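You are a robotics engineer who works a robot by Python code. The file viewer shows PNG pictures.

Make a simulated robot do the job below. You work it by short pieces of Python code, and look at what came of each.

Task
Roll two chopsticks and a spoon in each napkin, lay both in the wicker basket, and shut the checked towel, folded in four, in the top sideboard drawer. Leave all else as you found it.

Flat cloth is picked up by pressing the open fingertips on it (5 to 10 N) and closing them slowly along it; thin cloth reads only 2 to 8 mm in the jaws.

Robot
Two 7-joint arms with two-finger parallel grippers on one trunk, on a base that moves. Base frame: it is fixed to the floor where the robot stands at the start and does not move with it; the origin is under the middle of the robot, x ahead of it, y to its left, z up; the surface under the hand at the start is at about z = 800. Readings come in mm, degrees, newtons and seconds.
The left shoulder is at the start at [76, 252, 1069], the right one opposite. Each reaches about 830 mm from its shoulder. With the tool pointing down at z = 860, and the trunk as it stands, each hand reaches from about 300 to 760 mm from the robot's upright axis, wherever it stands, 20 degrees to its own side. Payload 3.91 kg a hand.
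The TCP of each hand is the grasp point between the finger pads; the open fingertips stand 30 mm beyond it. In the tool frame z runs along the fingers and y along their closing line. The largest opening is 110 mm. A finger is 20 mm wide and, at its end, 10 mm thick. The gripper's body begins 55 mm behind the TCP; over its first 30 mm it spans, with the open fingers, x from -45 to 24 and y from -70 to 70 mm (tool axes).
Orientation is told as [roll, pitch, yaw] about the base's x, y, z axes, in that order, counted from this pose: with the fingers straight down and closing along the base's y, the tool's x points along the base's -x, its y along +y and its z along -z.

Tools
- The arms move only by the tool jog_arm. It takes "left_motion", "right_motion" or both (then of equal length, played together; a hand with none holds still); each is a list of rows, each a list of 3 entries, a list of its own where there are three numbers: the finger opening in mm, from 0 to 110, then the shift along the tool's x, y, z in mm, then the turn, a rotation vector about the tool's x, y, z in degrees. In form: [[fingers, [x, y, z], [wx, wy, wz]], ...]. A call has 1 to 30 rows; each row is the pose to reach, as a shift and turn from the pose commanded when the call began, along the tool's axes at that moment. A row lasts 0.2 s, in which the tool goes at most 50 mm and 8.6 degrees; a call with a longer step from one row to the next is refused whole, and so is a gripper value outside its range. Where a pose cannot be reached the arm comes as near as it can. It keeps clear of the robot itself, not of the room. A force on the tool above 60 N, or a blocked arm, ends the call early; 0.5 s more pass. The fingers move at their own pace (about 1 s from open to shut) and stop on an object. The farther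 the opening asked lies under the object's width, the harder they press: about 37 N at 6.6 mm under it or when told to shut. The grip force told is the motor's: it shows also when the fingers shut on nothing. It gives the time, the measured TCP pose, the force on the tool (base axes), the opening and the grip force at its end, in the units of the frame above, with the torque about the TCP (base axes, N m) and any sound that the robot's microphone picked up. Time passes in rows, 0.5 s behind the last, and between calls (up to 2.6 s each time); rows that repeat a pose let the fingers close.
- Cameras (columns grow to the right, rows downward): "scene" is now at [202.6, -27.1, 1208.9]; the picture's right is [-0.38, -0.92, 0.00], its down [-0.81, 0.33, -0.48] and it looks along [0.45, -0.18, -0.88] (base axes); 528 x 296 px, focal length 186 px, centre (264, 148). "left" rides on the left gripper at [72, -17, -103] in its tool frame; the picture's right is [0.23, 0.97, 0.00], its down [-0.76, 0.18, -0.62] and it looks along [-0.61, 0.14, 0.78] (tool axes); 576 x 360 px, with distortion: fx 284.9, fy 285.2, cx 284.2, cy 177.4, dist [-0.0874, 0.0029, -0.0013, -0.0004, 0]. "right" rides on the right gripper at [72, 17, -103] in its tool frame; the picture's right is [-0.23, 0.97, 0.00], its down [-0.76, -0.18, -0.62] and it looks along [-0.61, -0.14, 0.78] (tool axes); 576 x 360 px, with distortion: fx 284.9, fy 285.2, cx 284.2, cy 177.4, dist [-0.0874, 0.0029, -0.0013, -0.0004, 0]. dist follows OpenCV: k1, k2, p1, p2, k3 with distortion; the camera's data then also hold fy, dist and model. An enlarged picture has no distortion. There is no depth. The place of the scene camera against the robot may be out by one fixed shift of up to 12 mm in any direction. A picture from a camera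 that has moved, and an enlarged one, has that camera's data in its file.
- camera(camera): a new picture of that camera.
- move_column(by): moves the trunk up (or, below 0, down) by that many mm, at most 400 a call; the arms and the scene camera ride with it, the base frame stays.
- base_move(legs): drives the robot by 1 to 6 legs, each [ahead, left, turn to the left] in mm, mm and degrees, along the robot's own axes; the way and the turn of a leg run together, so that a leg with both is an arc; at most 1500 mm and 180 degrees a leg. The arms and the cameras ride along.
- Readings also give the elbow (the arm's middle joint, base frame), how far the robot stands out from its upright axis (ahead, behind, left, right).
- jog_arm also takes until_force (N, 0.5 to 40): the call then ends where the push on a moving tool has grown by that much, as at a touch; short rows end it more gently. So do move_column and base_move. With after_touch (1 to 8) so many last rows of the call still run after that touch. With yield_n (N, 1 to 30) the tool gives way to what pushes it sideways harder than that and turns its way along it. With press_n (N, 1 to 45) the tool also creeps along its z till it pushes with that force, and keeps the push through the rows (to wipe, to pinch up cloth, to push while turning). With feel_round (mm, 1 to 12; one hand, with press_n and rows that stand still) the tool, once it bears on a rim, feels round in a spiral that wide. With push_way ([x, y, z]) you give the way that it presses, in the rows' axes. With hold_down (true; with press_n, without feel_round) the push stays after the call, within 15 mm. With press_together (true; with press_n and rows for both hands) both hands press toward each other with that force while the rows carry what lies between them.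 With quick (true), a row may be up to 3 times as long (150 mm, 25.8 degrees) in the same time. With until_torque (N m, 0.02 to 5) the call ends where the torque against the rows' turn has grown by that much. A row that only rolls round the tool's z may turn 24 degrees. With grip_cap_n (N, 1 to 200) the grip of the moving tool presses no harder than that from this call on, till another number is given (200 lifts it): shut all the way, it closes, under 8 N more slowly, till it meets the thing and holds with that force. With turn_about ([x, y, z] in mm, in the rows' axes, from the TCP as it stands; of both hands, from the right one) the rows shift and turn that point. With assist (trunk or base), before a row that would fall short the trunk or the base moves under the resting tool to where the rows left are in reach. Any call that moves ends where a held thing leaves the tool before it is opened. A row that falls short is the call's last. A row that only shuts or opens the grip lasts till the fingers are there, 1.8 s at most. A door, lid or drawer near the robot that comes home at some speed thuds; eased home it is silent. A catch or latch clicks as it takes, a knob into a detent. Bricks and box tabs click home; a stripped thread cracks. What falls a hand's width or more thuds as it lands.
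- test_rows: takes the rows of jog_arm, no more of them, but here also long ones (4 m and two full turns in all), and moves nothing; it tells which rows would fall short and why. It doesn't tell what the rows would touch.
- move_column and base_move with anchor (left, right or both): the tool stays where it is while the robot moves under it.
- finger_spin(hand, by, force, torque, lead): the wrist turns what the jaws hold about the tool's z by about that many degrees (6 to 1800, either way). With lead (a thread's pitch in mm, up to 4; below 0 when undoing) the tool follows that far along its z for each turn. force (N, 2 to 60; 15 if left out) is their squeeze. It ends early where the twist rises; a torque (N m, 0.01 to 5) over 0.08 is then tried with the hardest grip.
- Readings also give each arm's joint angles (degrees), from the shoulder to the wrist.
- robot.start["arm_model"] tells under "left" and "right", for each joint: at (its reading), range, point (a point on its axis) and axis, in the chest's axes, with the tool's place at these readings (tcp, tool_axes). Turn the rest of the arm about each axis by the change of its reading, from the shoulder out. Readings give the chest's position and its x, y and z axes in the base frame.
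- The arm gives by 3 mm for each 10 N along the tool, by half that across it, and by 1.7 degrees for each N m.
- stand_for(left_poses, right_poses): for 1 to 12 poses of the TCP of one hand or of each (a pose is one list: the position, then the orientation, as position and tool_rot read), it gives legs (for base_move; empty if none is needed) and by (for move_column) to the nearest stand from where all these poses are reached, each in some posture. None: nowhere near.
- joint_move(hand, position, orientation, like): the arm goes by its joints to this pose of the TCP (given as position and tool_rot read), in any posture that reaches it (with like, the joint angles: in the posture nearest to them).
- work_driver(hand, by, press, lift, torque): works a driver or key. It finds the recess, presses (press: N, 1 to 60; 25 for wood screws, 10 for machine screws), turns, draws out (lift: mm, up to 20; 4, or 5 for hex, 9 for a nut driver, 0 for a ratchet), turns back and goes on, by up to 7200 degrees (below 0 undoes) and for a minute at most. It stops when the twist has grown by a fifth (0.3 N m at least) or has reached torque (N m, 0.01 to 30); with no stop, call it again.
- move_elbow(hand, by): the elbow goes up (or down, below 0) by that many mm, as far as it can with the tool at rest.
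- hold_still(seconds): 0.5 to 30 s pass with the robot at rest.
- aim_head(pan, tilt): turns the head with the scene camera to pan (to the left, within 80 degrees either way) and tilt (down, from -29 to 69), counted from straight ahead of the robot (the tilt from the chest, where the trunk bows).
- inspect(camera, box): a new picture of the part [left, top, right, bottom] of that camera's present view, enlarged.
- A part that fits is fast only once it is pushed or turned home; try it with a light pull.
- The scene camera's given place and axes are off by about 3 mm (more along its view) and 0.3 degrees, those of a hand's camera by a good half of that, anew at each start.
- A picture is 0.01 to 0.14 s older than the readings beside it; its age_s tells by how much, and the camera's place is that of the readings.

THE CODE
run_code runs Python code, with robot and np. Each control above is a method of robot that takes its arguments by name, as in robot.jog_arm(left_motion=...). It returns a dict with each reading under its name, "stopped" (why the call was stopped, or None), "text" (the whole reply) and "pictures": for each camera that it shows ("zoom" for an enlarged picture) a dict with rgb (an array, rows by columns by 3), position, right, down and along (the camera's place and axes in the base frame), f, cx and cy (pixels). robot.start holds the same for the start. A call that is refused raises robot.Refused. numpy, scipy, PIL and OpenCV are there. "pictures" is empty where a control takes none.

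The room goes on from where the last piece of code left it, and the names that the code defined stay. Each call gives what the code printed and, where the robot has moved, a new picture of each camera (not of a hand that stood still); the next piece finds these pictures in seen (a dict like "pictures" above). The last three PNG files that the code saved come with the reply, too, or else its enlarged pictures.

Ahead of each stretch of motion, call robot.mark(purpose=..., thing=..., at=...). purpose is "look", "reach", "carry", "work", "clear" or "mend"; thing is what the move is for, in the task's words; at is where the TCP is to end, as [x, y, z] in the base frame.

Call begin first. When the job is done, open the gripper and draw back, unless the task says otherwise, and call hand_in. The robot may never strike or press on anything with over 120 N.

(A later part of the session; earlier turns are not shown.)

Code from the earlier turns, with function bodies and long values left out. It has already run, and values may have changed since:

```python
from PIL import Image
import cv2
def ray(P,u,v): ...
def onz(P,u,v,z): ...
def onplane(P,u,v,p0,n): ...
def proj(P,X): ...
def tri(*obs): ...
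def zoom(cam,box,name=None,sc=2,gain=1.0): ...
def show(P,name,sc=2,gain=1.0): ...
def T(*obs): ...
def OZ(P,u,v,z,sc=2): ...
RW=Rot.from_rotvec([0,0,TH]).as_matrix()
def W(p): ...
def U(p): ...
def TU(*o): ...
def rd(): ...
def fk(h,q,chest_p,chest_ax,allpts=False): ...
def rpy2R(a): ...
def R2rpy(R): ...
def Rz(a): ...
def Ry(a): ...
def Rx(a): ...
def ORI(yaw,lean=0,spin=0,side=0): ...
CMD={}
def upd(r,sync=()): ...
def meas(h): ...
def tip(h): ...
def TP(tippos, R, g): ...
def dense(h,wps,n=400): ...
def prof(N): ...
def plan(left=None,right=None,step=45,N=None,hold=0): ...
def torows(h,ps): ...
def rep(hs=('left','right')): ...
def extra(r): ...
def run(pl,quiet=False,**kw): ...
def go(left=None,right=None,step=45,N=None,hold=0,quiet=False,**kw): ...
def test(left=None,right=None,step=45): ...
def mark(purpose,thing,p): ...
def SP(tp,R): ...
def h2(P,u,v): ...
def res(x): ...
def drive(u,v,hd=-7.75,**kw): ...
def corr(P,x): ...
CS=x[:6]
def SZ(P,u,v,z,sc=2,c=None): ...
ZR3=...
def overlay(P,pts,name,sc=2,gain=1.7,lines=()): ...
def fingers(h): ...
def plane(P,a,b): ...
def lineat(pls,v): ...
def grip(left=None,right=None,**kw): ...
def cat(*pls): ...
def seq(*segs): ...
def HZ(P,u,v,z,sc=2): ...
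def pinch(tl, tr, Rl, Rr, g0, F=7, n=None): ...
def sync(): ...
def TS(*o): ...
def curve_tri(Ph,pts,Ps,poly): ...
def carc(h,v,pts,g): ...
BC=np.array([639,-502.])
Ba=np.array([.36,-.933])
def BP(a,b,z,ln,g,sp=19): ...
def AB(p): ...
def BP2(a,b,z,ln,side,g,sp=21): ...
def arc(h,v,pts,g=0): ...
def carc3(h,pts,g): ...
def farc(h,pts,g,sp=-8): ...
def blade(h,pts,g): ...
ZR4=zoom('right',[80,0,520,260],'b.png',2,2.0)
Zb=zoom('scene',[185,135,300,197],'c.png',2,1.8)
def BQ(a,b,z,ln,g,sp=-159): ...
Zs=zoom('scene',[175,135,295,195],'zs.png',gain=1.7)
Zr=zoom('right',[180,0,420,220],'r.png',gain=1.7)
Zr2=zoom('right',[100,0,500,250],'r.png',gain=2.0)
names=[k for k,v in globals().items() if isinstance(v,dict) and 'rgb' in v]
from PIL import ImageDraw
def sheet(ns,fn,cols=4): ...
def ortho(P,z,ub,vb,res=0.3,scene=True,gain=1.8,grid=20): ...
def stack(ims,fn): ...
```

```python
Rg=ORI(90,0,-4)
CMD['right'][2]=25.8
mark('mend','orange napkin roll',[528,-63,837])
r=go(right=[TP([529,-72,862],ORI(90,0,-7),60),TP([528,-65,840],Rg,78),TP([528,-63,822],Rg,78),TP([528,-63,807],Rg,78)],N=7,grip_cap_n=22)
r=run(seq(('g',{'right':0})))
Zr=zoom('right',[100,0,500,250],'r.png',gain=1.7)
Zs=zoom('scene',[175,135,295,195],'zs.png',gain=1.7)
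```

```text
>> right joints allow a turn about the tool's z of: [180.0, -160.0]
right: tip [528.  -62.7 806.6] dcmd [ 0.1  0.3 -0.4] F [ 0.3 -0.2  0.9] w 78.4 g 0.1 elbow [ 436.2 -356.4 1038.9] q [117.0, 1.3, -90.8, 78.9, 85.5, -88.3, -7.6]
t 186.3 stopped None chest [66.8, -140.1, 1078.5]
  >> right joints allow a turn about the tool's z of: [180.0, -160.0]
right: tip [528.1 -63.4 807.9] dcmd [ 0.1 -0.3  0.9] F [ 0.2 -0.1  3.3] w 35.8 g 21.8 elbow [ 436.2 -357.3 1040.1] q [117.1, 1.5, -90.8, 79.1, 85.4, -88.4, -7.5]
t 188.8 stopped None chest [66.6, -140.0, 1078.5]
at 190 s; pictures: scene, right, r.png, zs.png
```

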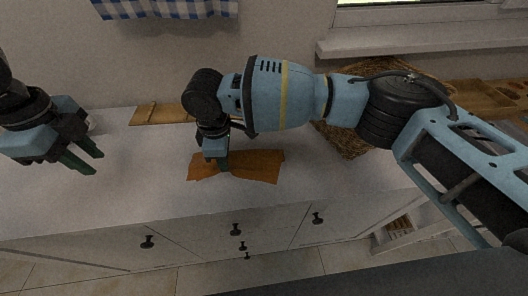

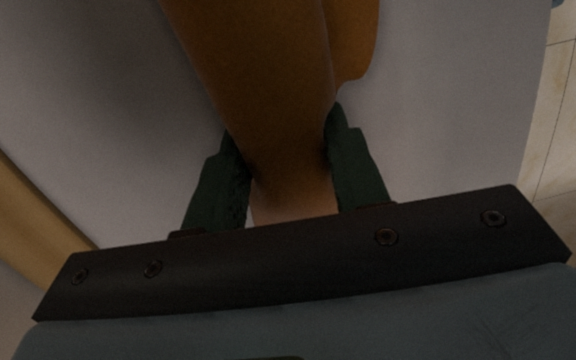

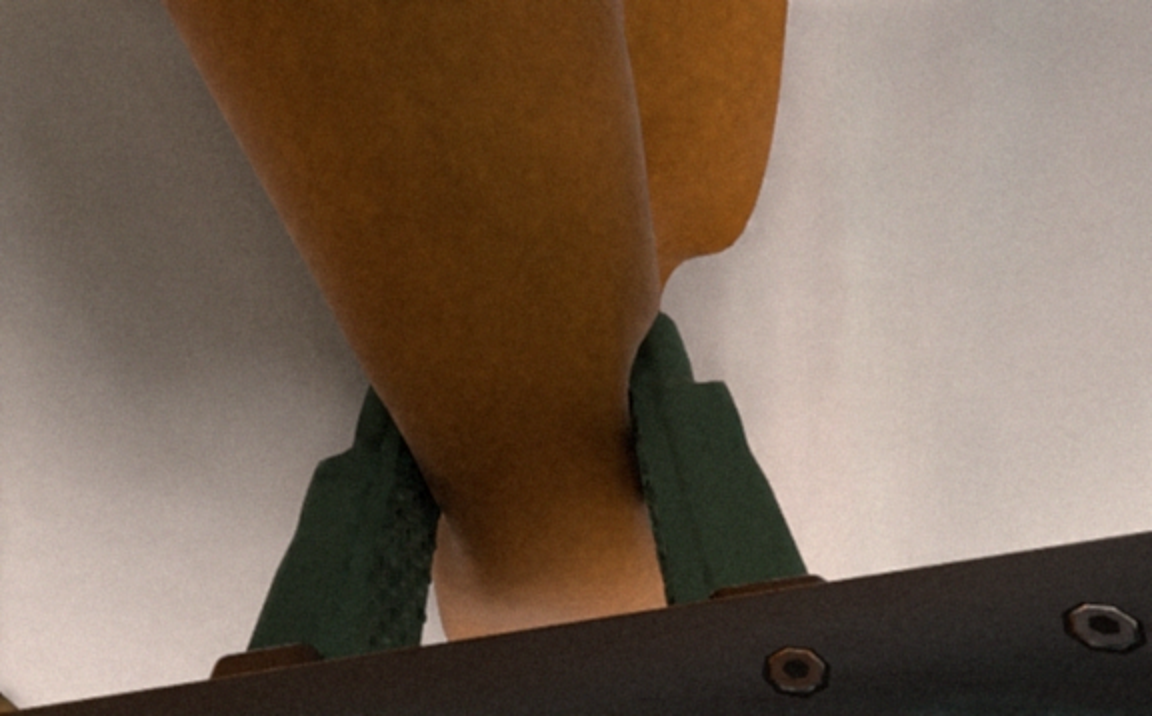

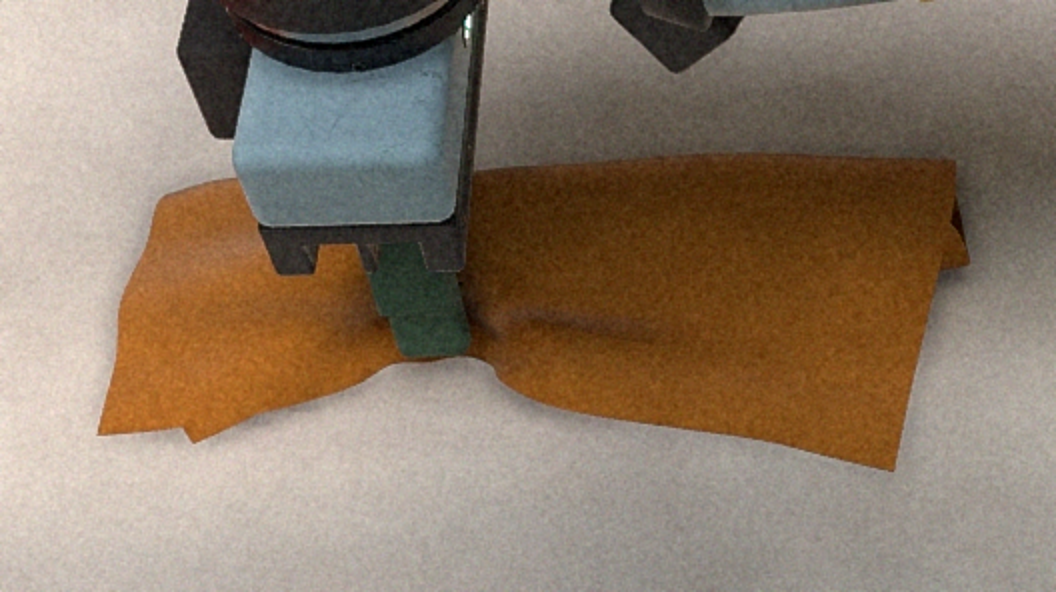

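```python
mark('carry','orange napkin roll',[528,-64,868])
pl={'right':[TP([528,-63,z],Rg,0) for z in (809.5,812.5,816,820,825,831,838)]}
r=run(pl)
Zr=zoom('right',[100,0,500,250],'r.png',gain=1.7)
Zs=zoom('scene',[175,125,295,195],'zs.png',gain=1.7)
Zl=zoom('left',[230,170,330,230],'l.png',gain=1.3)
```

```text
>> right joints allow a turn about the tool's z of: [180.0, -160.0]
right: tip [528.  -63.  838.3] dcmd [0.  0.  0.3] F [ 0.7 -0.   0.1] w 35.8 g 21.8 elbow [ 437.3 -357.3 1058.9] q [119.9, 1.5, -89.4, 79.5, 87.9, -90.3, -7.3]
t 192.0 stopped None chest [66.5, -140.0, 1080.2]
at 193 s; pictures: scene, right, r.png, zs.png, l.png
```

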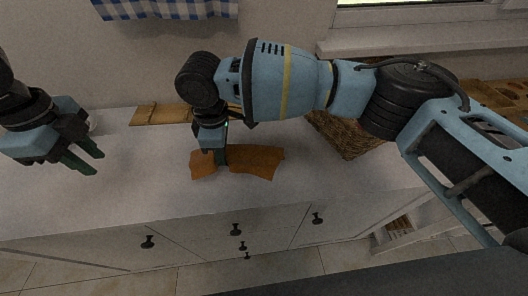

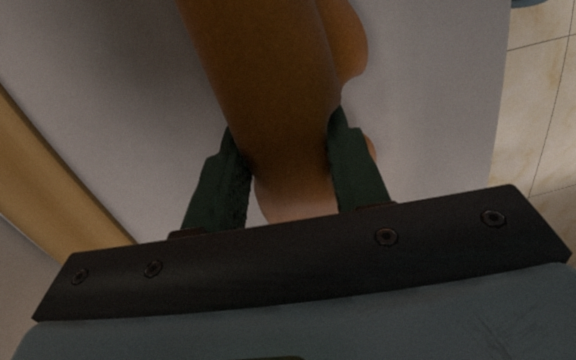

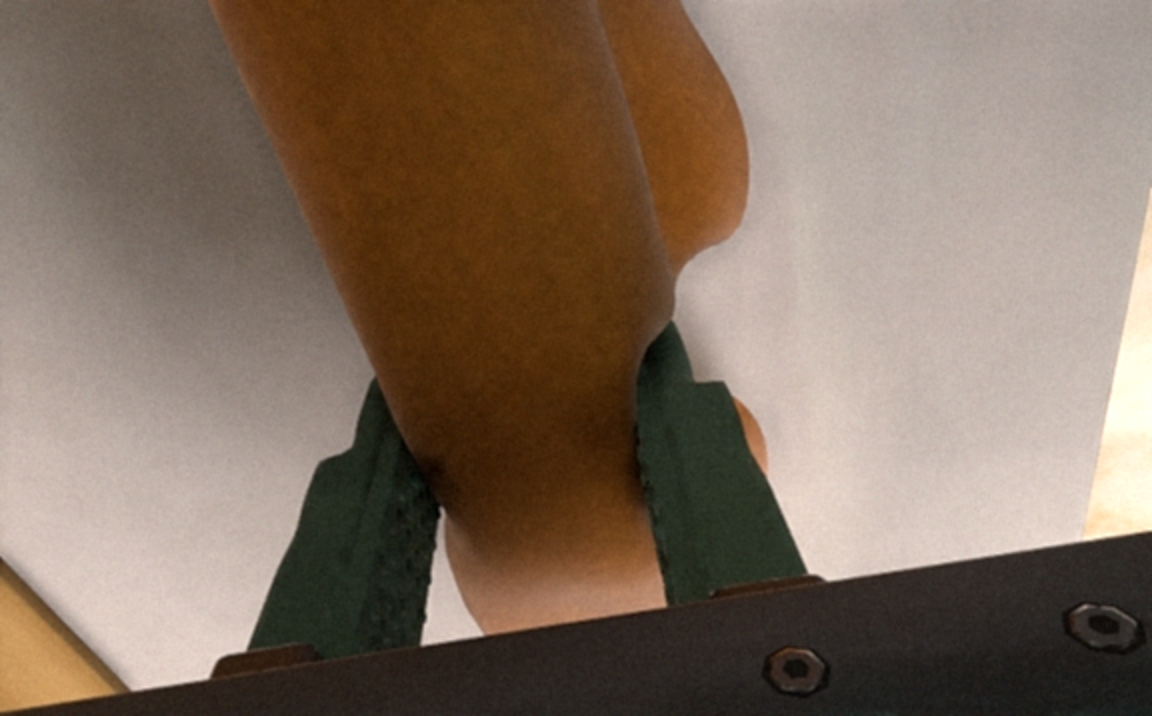

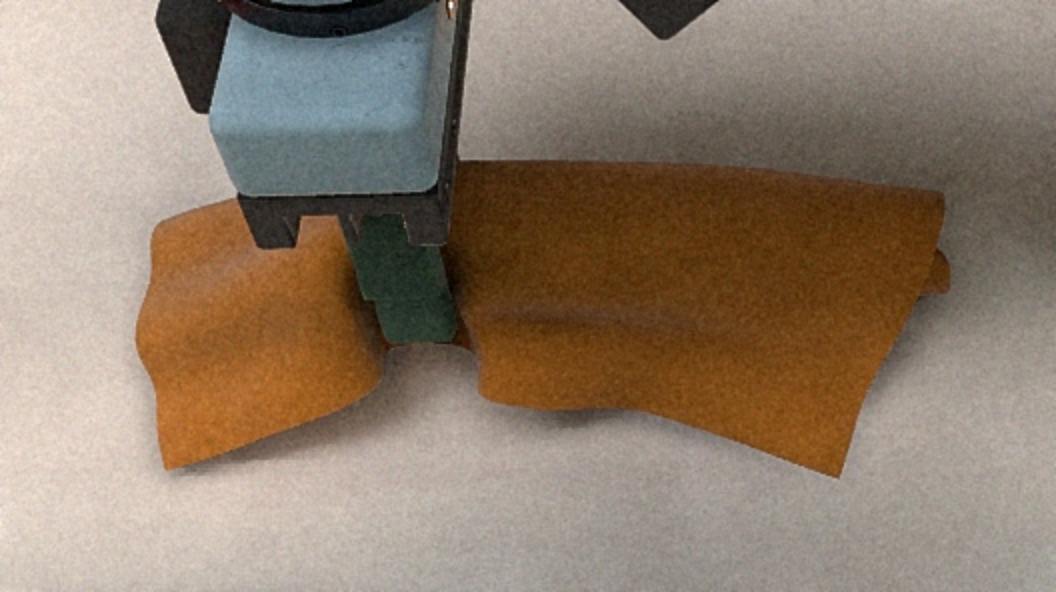

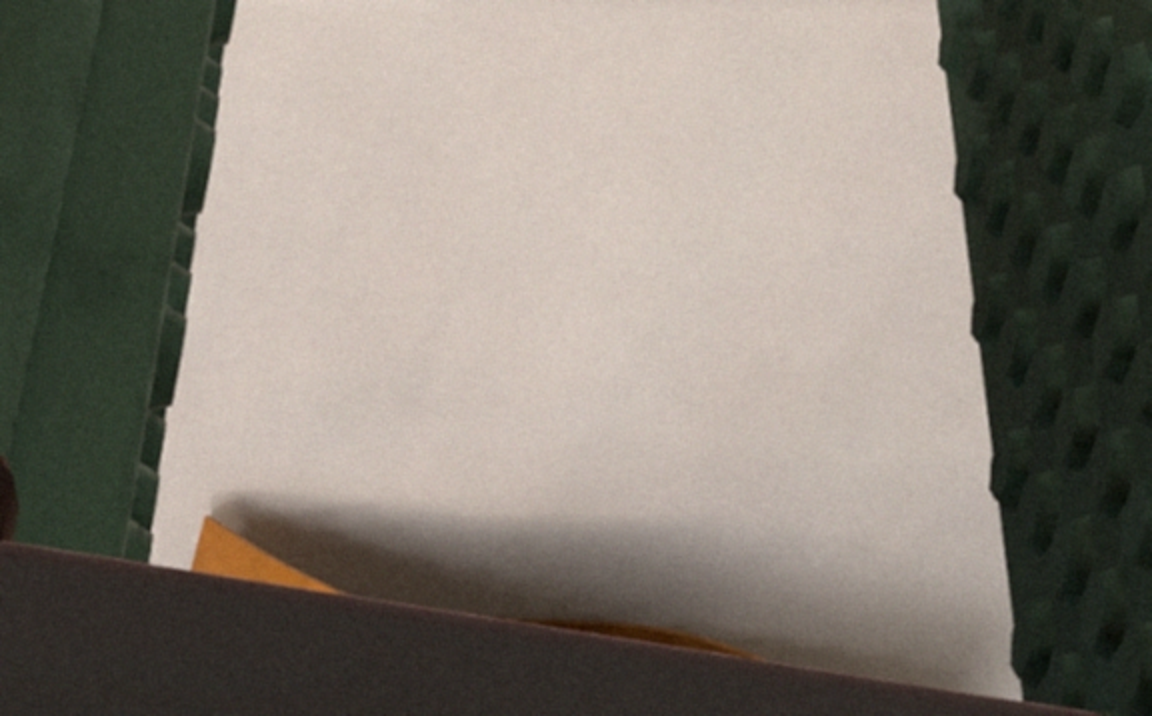

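```python
mark('carry','orange napkin roll',[530,-85,925])
r=go(right=[TP([528,-66,860],Rg,0),TP([530,-85,895],ORI(90,0,-12),0)],step=13)
Zr=zoom('right',[0,0,576,360],'r.png',gain=1.5)
Zs=zoom('scene',[165,105,325,195],'zs.png',gain=1.7)
```

```text
>> right joints allow a turn about the tool's z of: [170.0, -170.0]
right: tip [529.7 -85.  894.9] dcmd [-0.3 -0.1 -0.1] F [ 0.6 -0.4 -0.6] w 35.8 g 21.5 elbow [ 437.8 -378.4 1085. ] q [124.0, 5.2, -84.9, 82.7, 91.4, -95.3, 0.3]
t 194.3 stopped None chest [66.5, -140.0, 1080.2]
at 196 s; pictures: scene, right, r.png, zs.png
```

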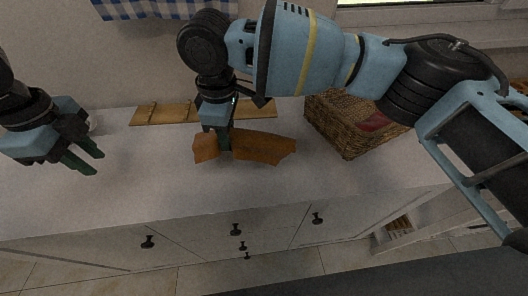

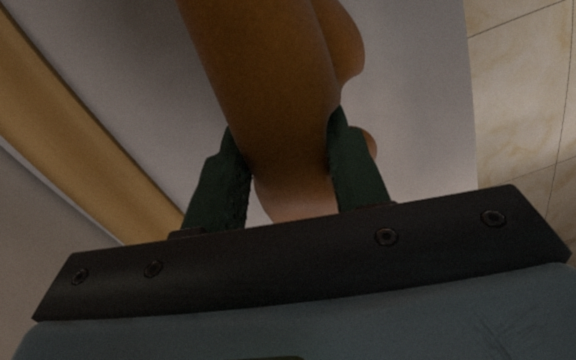

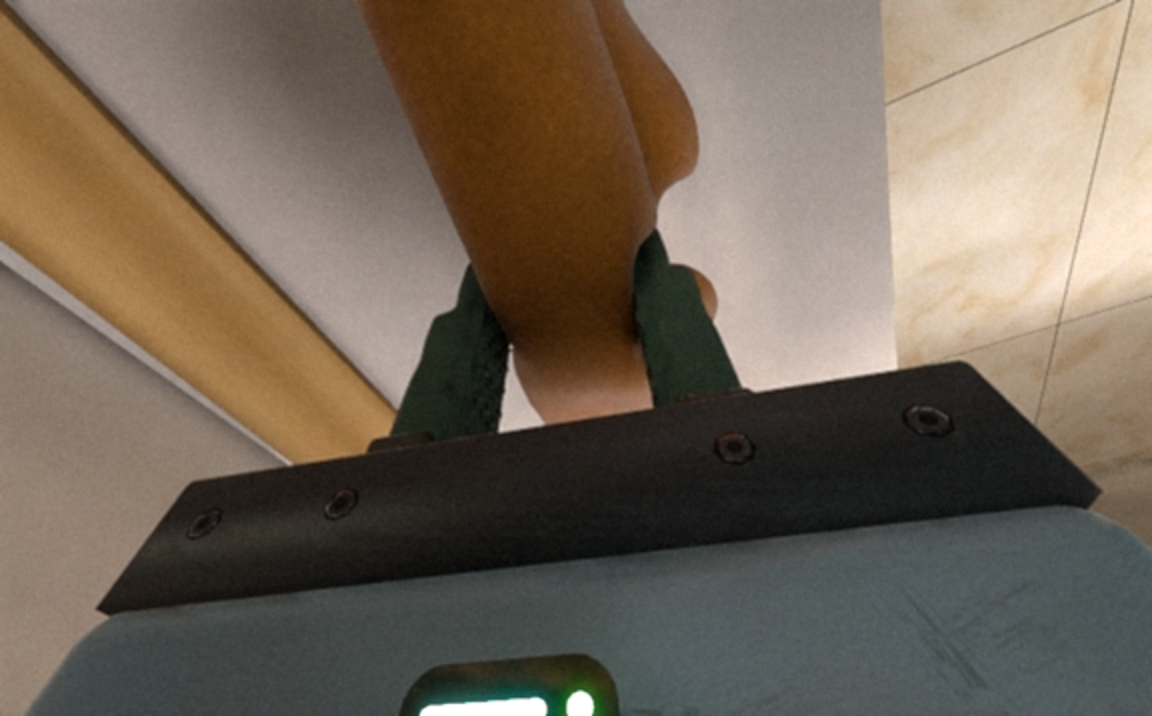

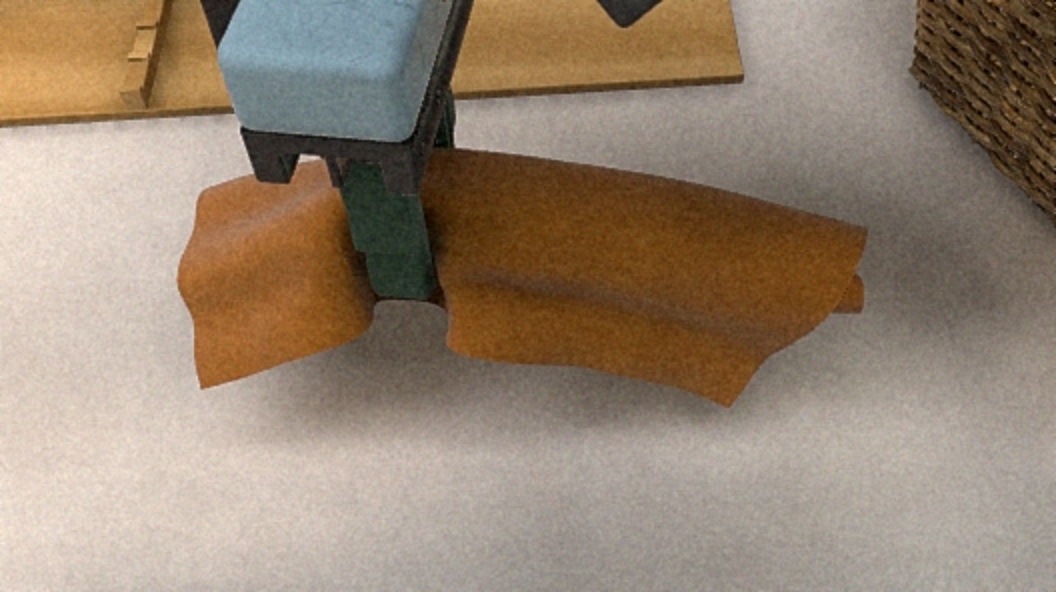

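```python
path=[TP([535,-145,960],ORI(90,0,-55),0),TP([555,-265,1005],ORI(90,0,-112),0),TP([600,-420,1018],ORI(90,0,-152),0),BQ(35,-2,995,0,0)]
pl=plan(right=path,step=40);rows=torows('right',pl['right'])
print(len(rows),np.linalg.norm(np.diff([[0,0,0]]+[x[1] for x in rows],axis=0),axis=1).round(),np.linalg.norm(np.diff([[0,0,0]]+[x[2] for x in rows],axis=0),axis=1).round(1))
if len(rows)<=30: print(robot.test_rows(right_motion=rows)['text'])
```

```text
24 [ 9. 15. 15. 16. 15. 14. 14. 14. 15. 15. 16. 17. 19. 19. 21. 25. 28. 32.
 32. 32. 40. 40. 31. 18.] [4.2 7.  7.1 7.5 7.1 7.  7.1 7.1 7.5 7.  7.1 7.1 7.5 7.1 7.  7.  7.1 7.5
 7.1 7.  2.5 2.2 1.6 0.9]
every row is in reach
at 200 s; pictures: scene
```

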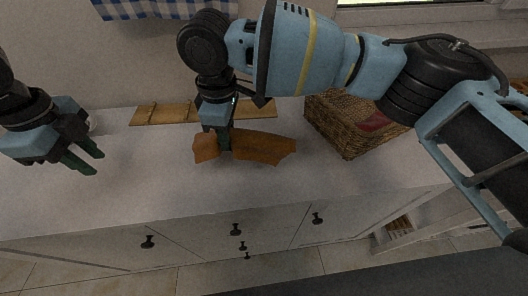

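```python
mark('carry','orange napkin roll',BQ(35,-2,995,0,0)[0])
r=run(pl)
r=robot.aim_head(pan=-38,tilt=45);upd(r)
Zr=zoom('right',[0,0,576,360],'r.png',gain=1.5)
Zs=zoom('scene',[160,60,400,220],'zs.png',gain=1.5)
```

```text
>> right joints allow a turn about the tool's z of: [80.0, -250.0]
right: tip [ 649.7 -536.2  994.7] dcmd [ 0.1 -0.8 -0.3] F [-0.1  0.2  0.3] w 35.8 g 21.2 elbow [ 357.8 -589.1 1134.1] q [136.4, 44.1, -89.0, 59.3, 93.3, -105.1, 85.1]
t 205.6 stopped None chest [66.7, -140.3, 1079.2]
at 209 s; pictures: scene, right, r.png, zs.png
```

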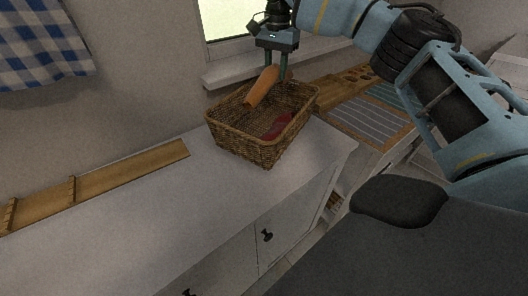

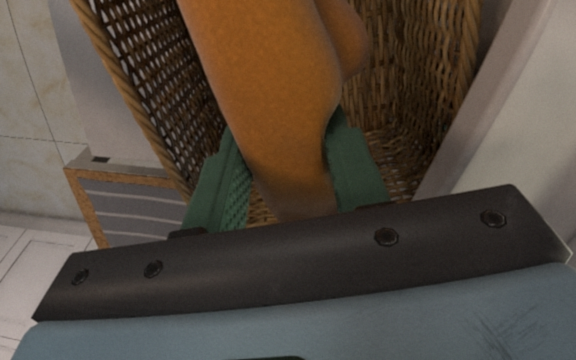

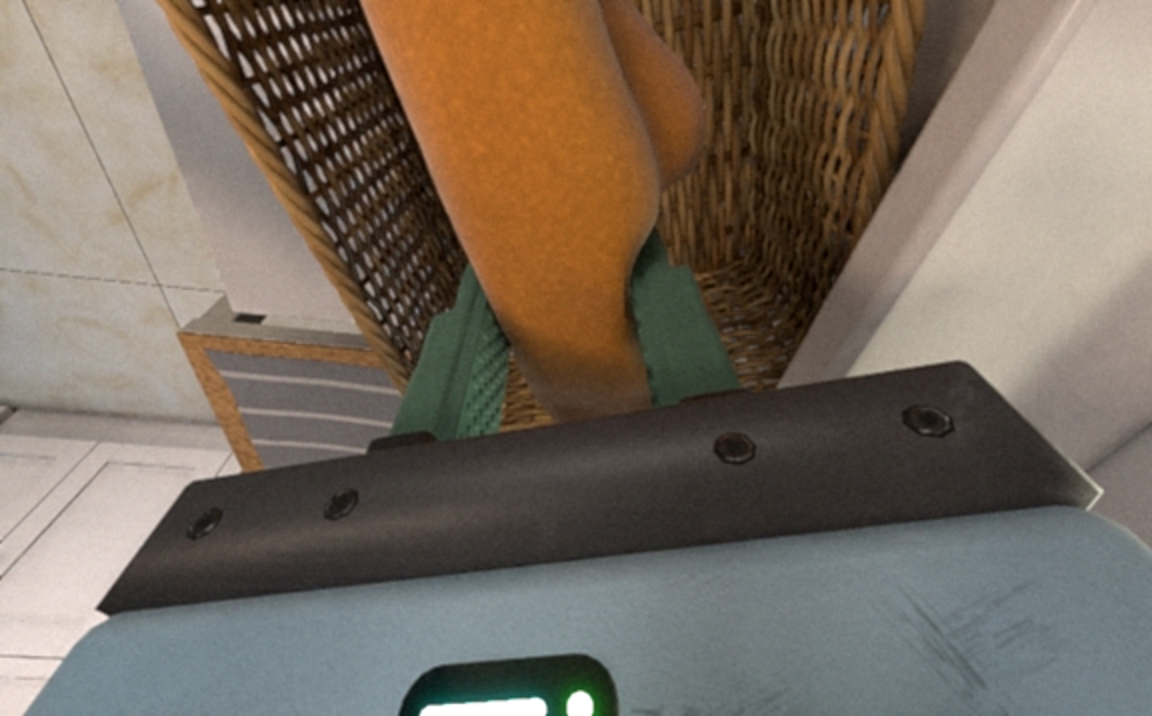

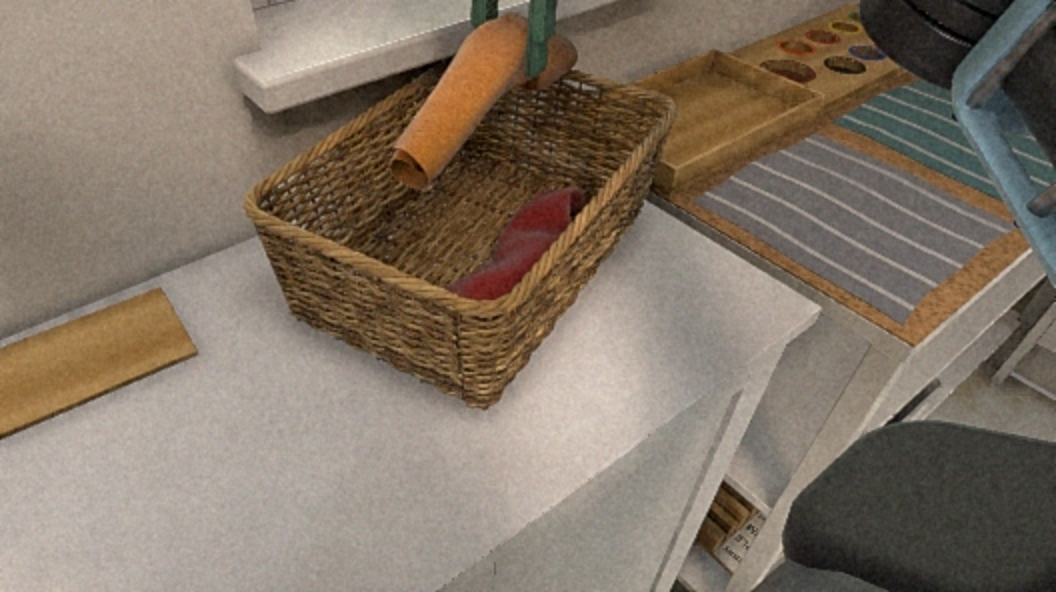

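```python
Zs=zoom('scene',[225,55,315,120],'zs.png',gain=1.4)
Zs['hd']=-7.0
Zt=zoom('scene',[235,85,275,120],'zt.png',gain=1.5)
print(Zs['rgb'].shape)
P_=corr(Zs,CS)
for nm,pt in (('tipc',tip('right')),):
    print(nm,proj(P_,W(pt))*2)
```

```text
(296, 528, 3)
tipc [564.926 193.065]
at 211 s; pictures: zs.png, zt.png
```

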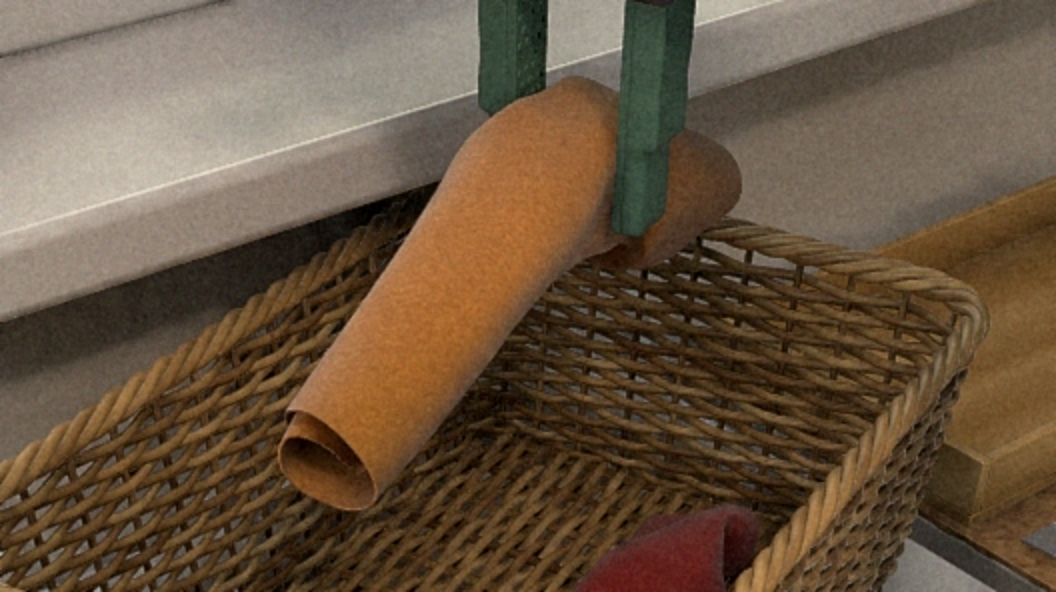

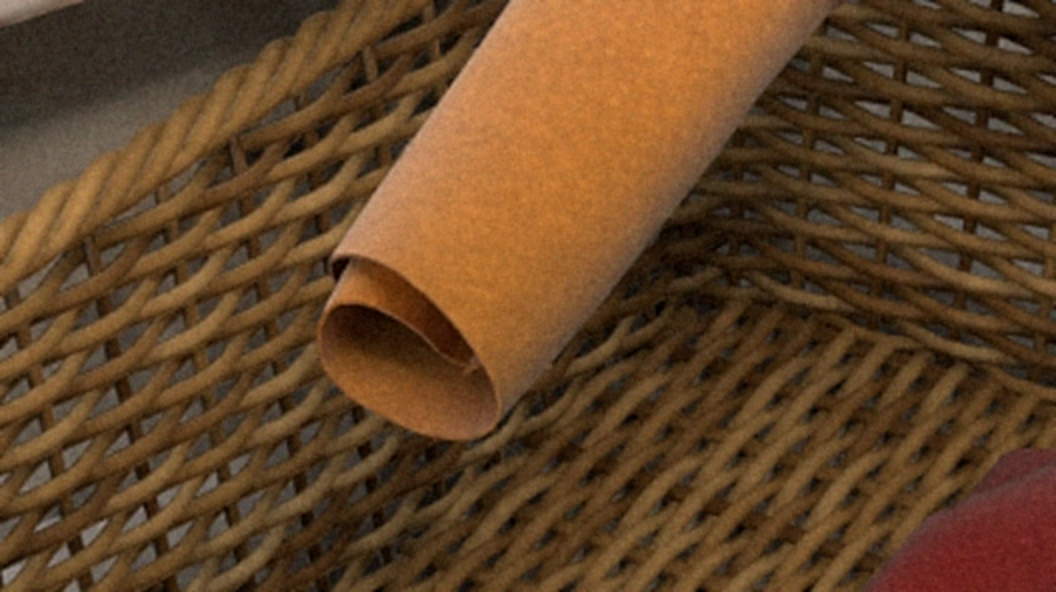

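```python
def onA(P,u,v,a):
    p0=SZ(P,u,v,900);p1=SZ(P,u,v,1000)
    a0=(p0[:2]-BC)@Ba;a1=(p1[:2]-BC)@Ba;t=(a-a0)/(a1-a0);p=p0+t*(p1-p0);return AB(p),round(p[2],1)
for a in(-120,-128): print([onA(Zs,x,y,a) for x,y in((288,410),(278,450),(350,510),(378,495),(330,460))])
print([onA(Zs,x,y,120) for x,y in((742,180),(690,132),(650,265))])
print('red',[ (AB(SZ(Zs,x,y,835))) for x,y in((580,590),(610,550),(650,517),(735,505))])
```

```text
[(array([-120.,    1.]), np.float64(990.4)), (array([-120.,    6.]), np.float64(975.7)), (array([-120.,  -19.]), np.float64(963.8)), (array([-120.,  -29.]), np.float64(972.5)), (array([-120.,  -13.]), np.float64(978.6))]
[(array([-128.,   -6.]), np.float64(996.4)), (array([-128.,   -1.]), np.float64(982.1)), (array([-128.,  -25.]), np.float64(970.5)), (array([-128.,  -35.]), np.float64(978.9)), (array([-128.,  -19.]), np.float64(984.9))]
[(array([120., -31.]), np.float64(974.5)), (array([120.,  -8.]), np.float64(987.2)), (array([120.,   4.]), np.float64(932.3))]
red [array([ 37., -16.]), array([ 67., -14.]), array([ 97., -17.]), array([124., -44.])]
at 211 s; pictures: none, as the robot has not moved
```

```python
sp=-164
path=[BQ(35,-4,945,0,0,sp),BQ(35,-4,900,2,0,sp),BQ(35,10,872,6,0,sp),BQ(35,34,852,12,0,sp),BQ(35,48,840,15,0,sp)]
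mark('carry','orange napkin roll',BQ(35,52,829,16,0,sp)[0])
r=go(right=path,step=22)
if not r['stopped']:
    r=go(right=[BQ(35,52,824,16,0,sp)],N=4,until_force=2.5)
print(AB(tip('right')))
Zr=zoom('right',[0,0,576,360],'r.png',gain=1.5)
Zs=zoom('scene',[200,70,330,170],'zs.png',gain=1.5)
```

```text
>> right joints allow a turn about the tool's z of: [70.0, -260.0]
right: tip [ 695.9 -517.3  839.1] dcmd [-0.4  0.1 -0.9] F [ 0.   0.  -0.3] w 35.8 g 21.1 elbow [ 343.9 -614.2 1055.9] q [119.0, 49.8, -87.7, 69.2, 88.6, -74.3, 94.0]
t 213.8 stopped None chest [66.7, -140.2, 1078.0]
  >> right joints allow a turn about the tool's z of: [80.0, -260.0]
right: tip [ 700.2 -515.8  823.6] dcmd [0. 0. 0.] F [0. 0. 0.] w 35.8 g 20.8 elbow [ 344.9 -613.2 1051.9] q [118.0, 49.6, -89.3, 68.8, 89.0, -70.9, 93.8]
t 215.5 stopped None chest [66.8, -140.1, 1078.5]
[35. 52.]
at 218 s; pictures: scene, right, r.png, zs.png
```

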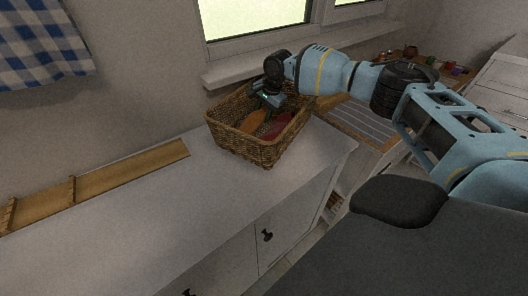

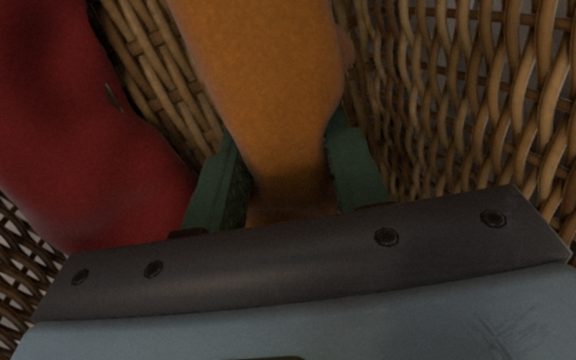

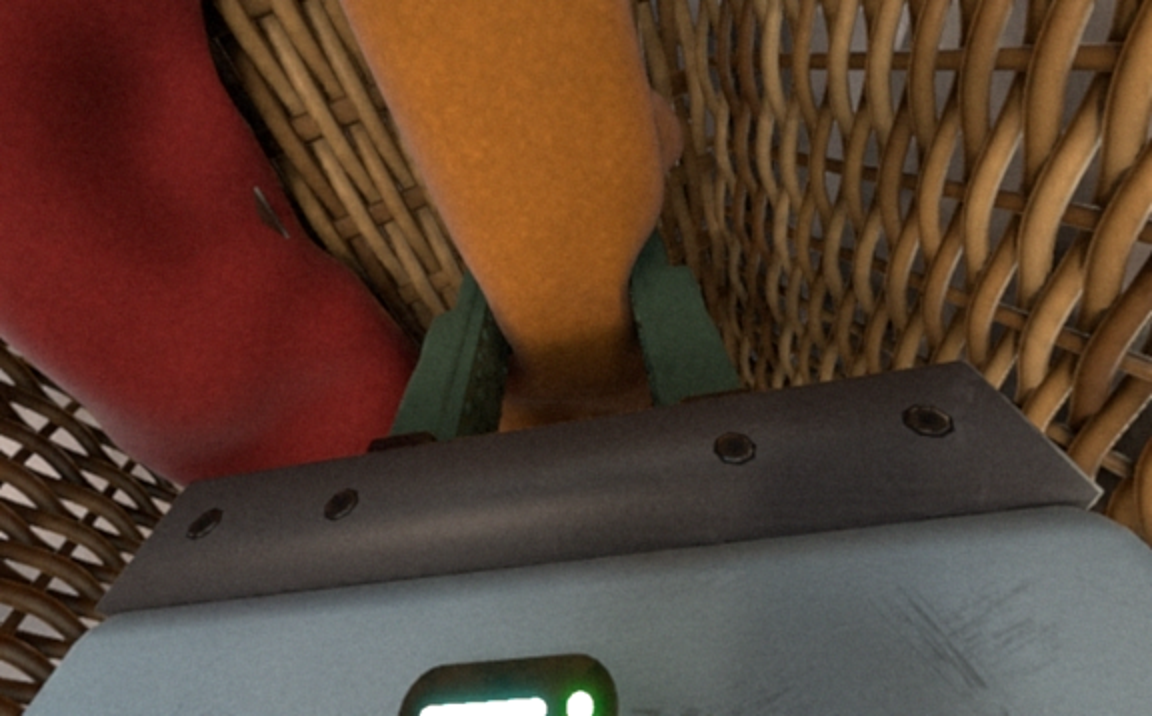

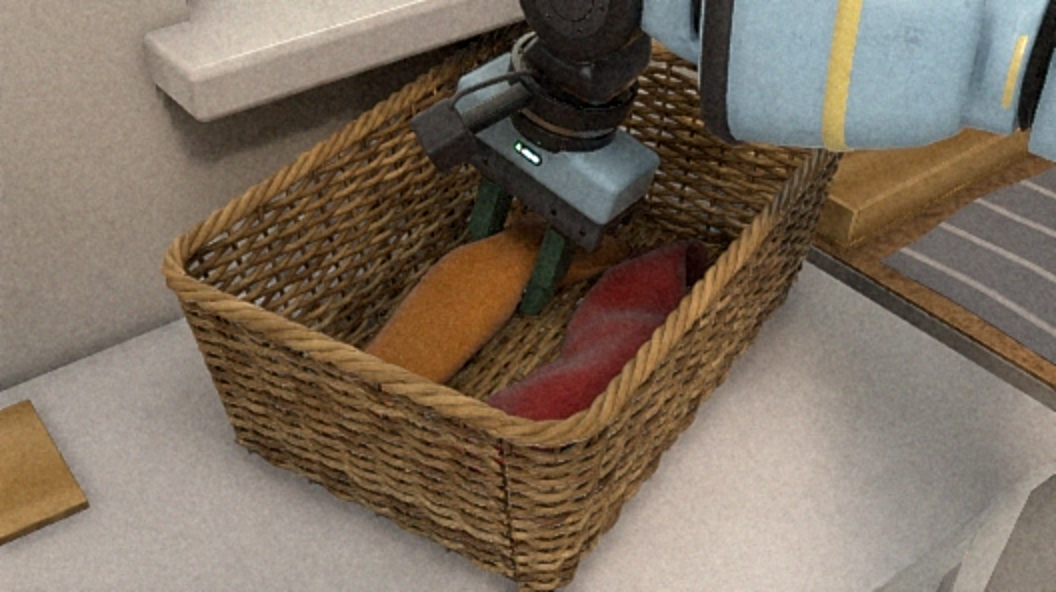

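```python
r=go(right=[BQ(35,53,814,16,0,sp)],N=3,until_force=2)
z0=tip('right')[2];print(z0,AB(tip('right')))
mark('clear','orange napkin roll',BQ(45,12,945,6,56,sp)[0])
CMD['right'][2]=36
r=run(seq(dict(right=[BQ(35,53,z0+3,16,52,sp)],N=2),dict(right=[BQ(35,47,z0+30,16,56,sp),BQ(38,30,z0+70,13,56,sp),BQ(45,12,915,6,56,sp)],step=30)),grip_cap_n=200)
Zr=zoom('right',[0,0,576,360],'r.png',gain=1.5)
Zs=zoom('scene',[200,70,330,170],'zs.png',gain=1.5)
```

```text
>> right joints allow a turn about the tool's z of: [80.0, -260.0] | stopped in row 2 (right hand): the force on the tool changed by as much as was asked; the commanded pose now lies on the row's line, as far along as the tool got
right: tip [ 699.8 -515.8  822.5] dcmd [0. 0. 0.] F [ 0.4 -0.1  0.8] w 35.8 g 21.7 elbow [ 344.9 -613.1 1051.1] q [117.8, 49.6, -89.1, 68.7, 88.9, -70.8, 93.7]
t 222.1 stopped stopped in row 2 (right hand): the force on the tool changed by as much as was asked; the commanded pose now lies on the row's line, as far along as the tool got chest [66.8, -139.9, 1078.4]
822.5 [35. 52.]
  >> right joints allow a turn about the tool's z of: [80.0, -260.0]
right: tip [ 666.4 -540.1  915.4] dcmd [ 0.1 -0.4  0.4] F [-0.   0.2  0.4] w 55.7 g 0.0 elbow [ 346.6 -610.8 1092. ] q [127.3, 48.9, -87.1, 65.8, 90.7, -92.0, 91.1]
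t 224.3 stopped None chest [66.8, -139.9, 1078.4]
at 224 s; pictures: scene, right, r.png, zs.png
```

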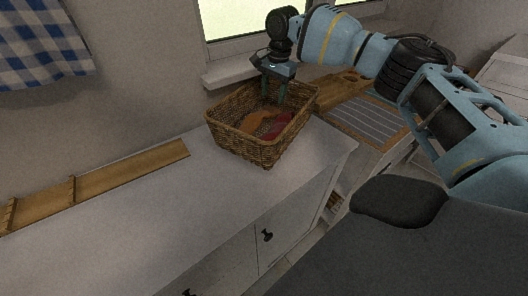

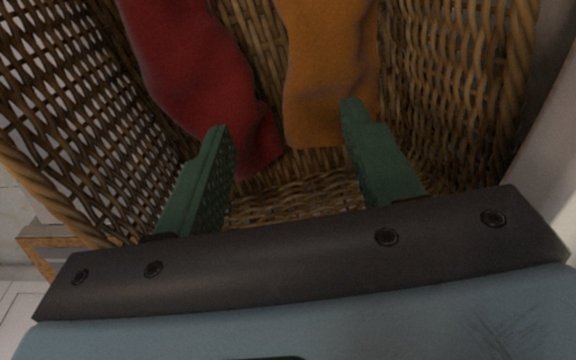

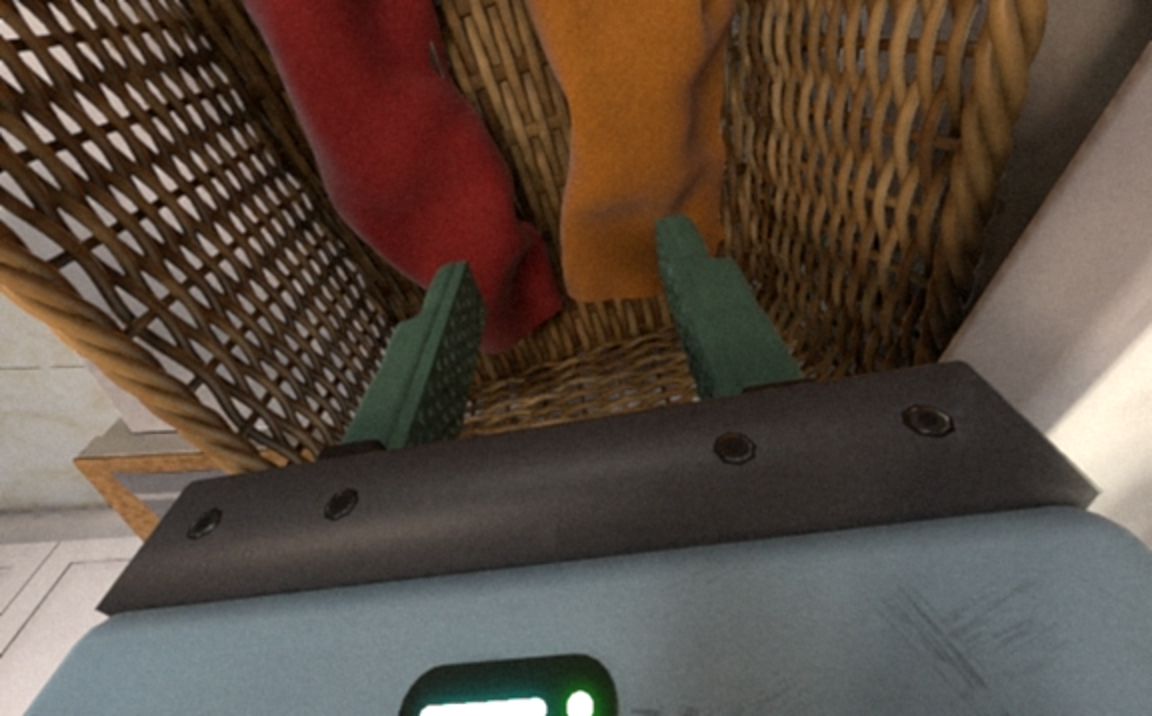

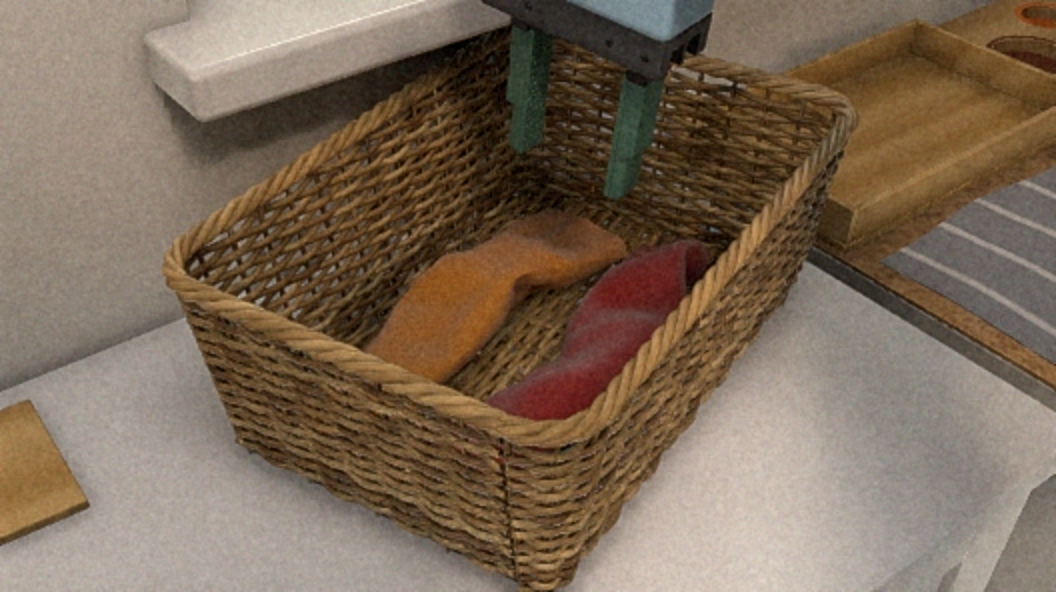

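```python
Zs['hd']=-7.0
print('near',[tuple(AB(HZ(Zr,x,y,822))) for x,y in((528,0),(570,105),(562,210),(565,285),(580,302))])
print('far',[tuple(AB(HZ(Zr,x,y,822))) for x,y in((735,0),(722,100),(720,200),(718,250),(660,295))])
print('crease',[tuple(AB(HZ(Zr,x,y,835))) for x,y in((720,20),(690,80),(685,140),(690,180),(600,215))])
print('red far',[tuple(AB(HZ(Zr,x,y,822))) for x,y in((435,0),(460,90),(510,170),(540,235),(562,305),(490,352))])
print('red near',[tuple(AB(HZ(Zr,x,y,825))) for x,y in((245,0),(290,100),(335,205),(420,285))])
Zr3=zoom('right',[220,0,400,170],'r.png',gain=2.0)
Zs3=zoom('scene',[240,95,300,145],'zs.png',gain=1.8)
```

```text
near [(np.float64(-22.0), np.float64(29.0)), (np.float64(18.0), np.float64(33.0)), (np.float64(62.0), np.float64(16.0)), (np.float64(103.0), np.float64(4.0)), (np.float64(116.0), np.float64(9.0))]
far [(np.float64(4.0), np.float64(108.0)), (np.float64(38.0), np.float64(99.0)), (np.float64(85.0), np.float64(93.0)), (np.float64(112.0), np.float64(89.0)), (np.float64(129.0), np.float64(53.0))]
crease [(np.float64(6.0), np.float64(97.0)), (np.float64(23.0), np.float64(83.0)), (np.float64(46.0), np.float64(77.0)), (np.float64(64.0), np.float64(77.0)), (np.float64(65.0), np.float64(32.0))]
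red far [(np.float64(-33.0), np.float64(-5.0)), (np.float64(-2.0), np.float64(-9.0)), (np.float64(35.0), np.float64(-1.0)), (np.float64(71.0), np.float64(1.0)), (np.float64(114.0), np.float64(-1.0)), (np.float64(130.0), np.float64(-52.0))]
red near [(np.float64(-54.0), np.float64(-70.0)), (np.float64(-21.0), np.float64(-75.0)), (np.float64(22.0), np.float64(-84.0)), (np.float64(74.0), np.float64(-68.0))]
at 224 s; pictures: r.png, zs.png
```

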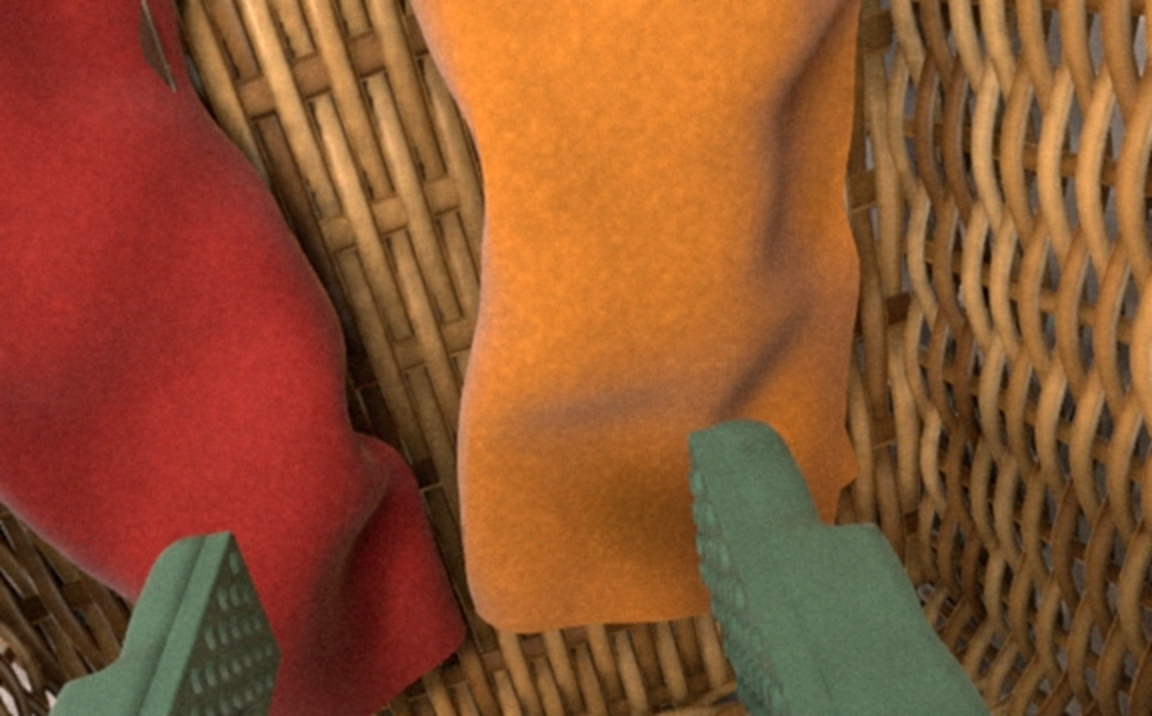

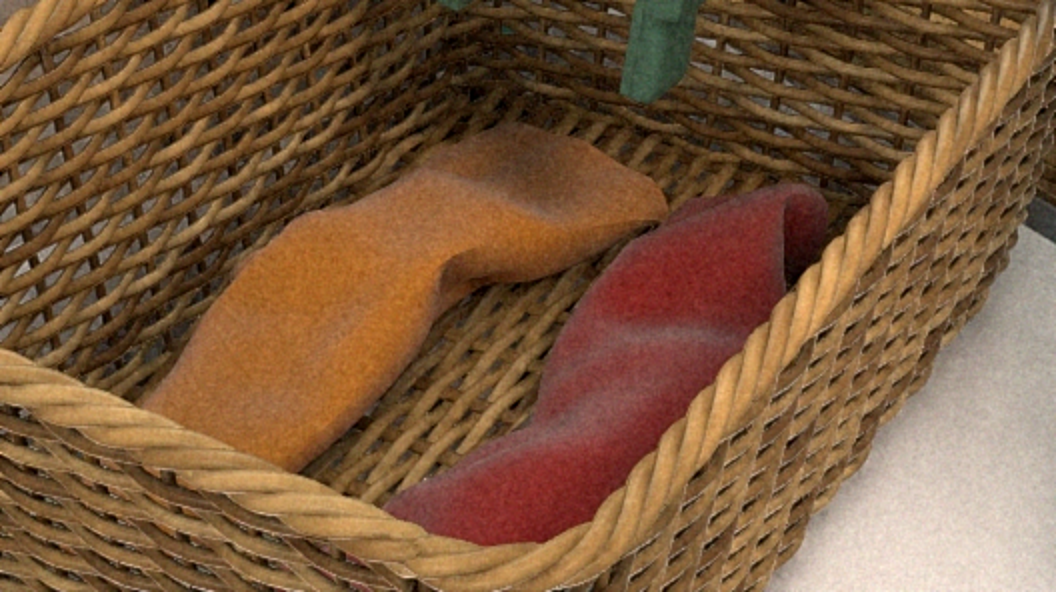

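```python
print({k:v for k,v in robot.start.items() if k not in('pictures','arm_model','text')})
Pl_legs=zoom('left',[0,0,288,230],'l.png',gain=1.3)
print(U(seen['scene']['along']),U(seen['scene']['position']))
mark('look','checked towel',CMD['right'][0])
r=robot.aim_head(pan=12,tilt=-12);upd(r)
P=r['pictures'].get('scene') or robot.camera(camera='scene')['pictures']['scene']
print(U(np.array(P['along'])*100),U(P['position']))
```

```text
{'stopped': None, 'time_s': 0.0, 'left_position': [361.3, 60.4, 785.7], 'left_tool_rot': [0.3, 0.1, 0.6], 'left_ft_force': [0.0, 0.0, 0.0], 'left_wrist_torque': [0.0, 0.0, 0.0], 'left_gripper_width': 110.0, 'left_grasp_force': 0.0, 'left_joint angles': [98.6, 25.2, -84.8, 123.4, 69.8, -97.4, 96.5], 'left_elbow': [364.9, 367.0, 948.1], 'right_position': [317.2, -295.1, 802.4], 'right_tool_rot': [-0.1, 0.2, 0.3], 'right_ft_force': [0.0, 0.0, 0.0], 'right_wrist_torque': [0.0, 0.0, 0.0], 'right_gripper_width': 110.0, 'right_grasp_force': 0.1, 'right_joint angles': [49.7, 64.1, -28.7, 143.7, 68.3, -104.7, 61.1], 'right_elbow': [149.2, -544.9, 926.0], 'trunk travel left (down, up)': [-332.0, 182.0], 'robot x, y, heading': [0.4, 1.5, -0.2], 'stands out': [440.0, 310.0, 420.0, 620.0], 'chest position': [59.0, -0.1, 1079.5], 'chest axes': [[0.8496, 0.0, -0.5275], [0.0, 1.0, 0.0], [0.5275, 0.0, 0.8496]], 'head pan, tilt': [-22.5, 61.1]}
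[ 0.6 -0.4 -0.7] [ 234.2 -183.9 1230.6]
[95.5 21.3 20.6] [ 255.6 -108.4 1330.4]
at 226 s; pictures: scene, l.png
```

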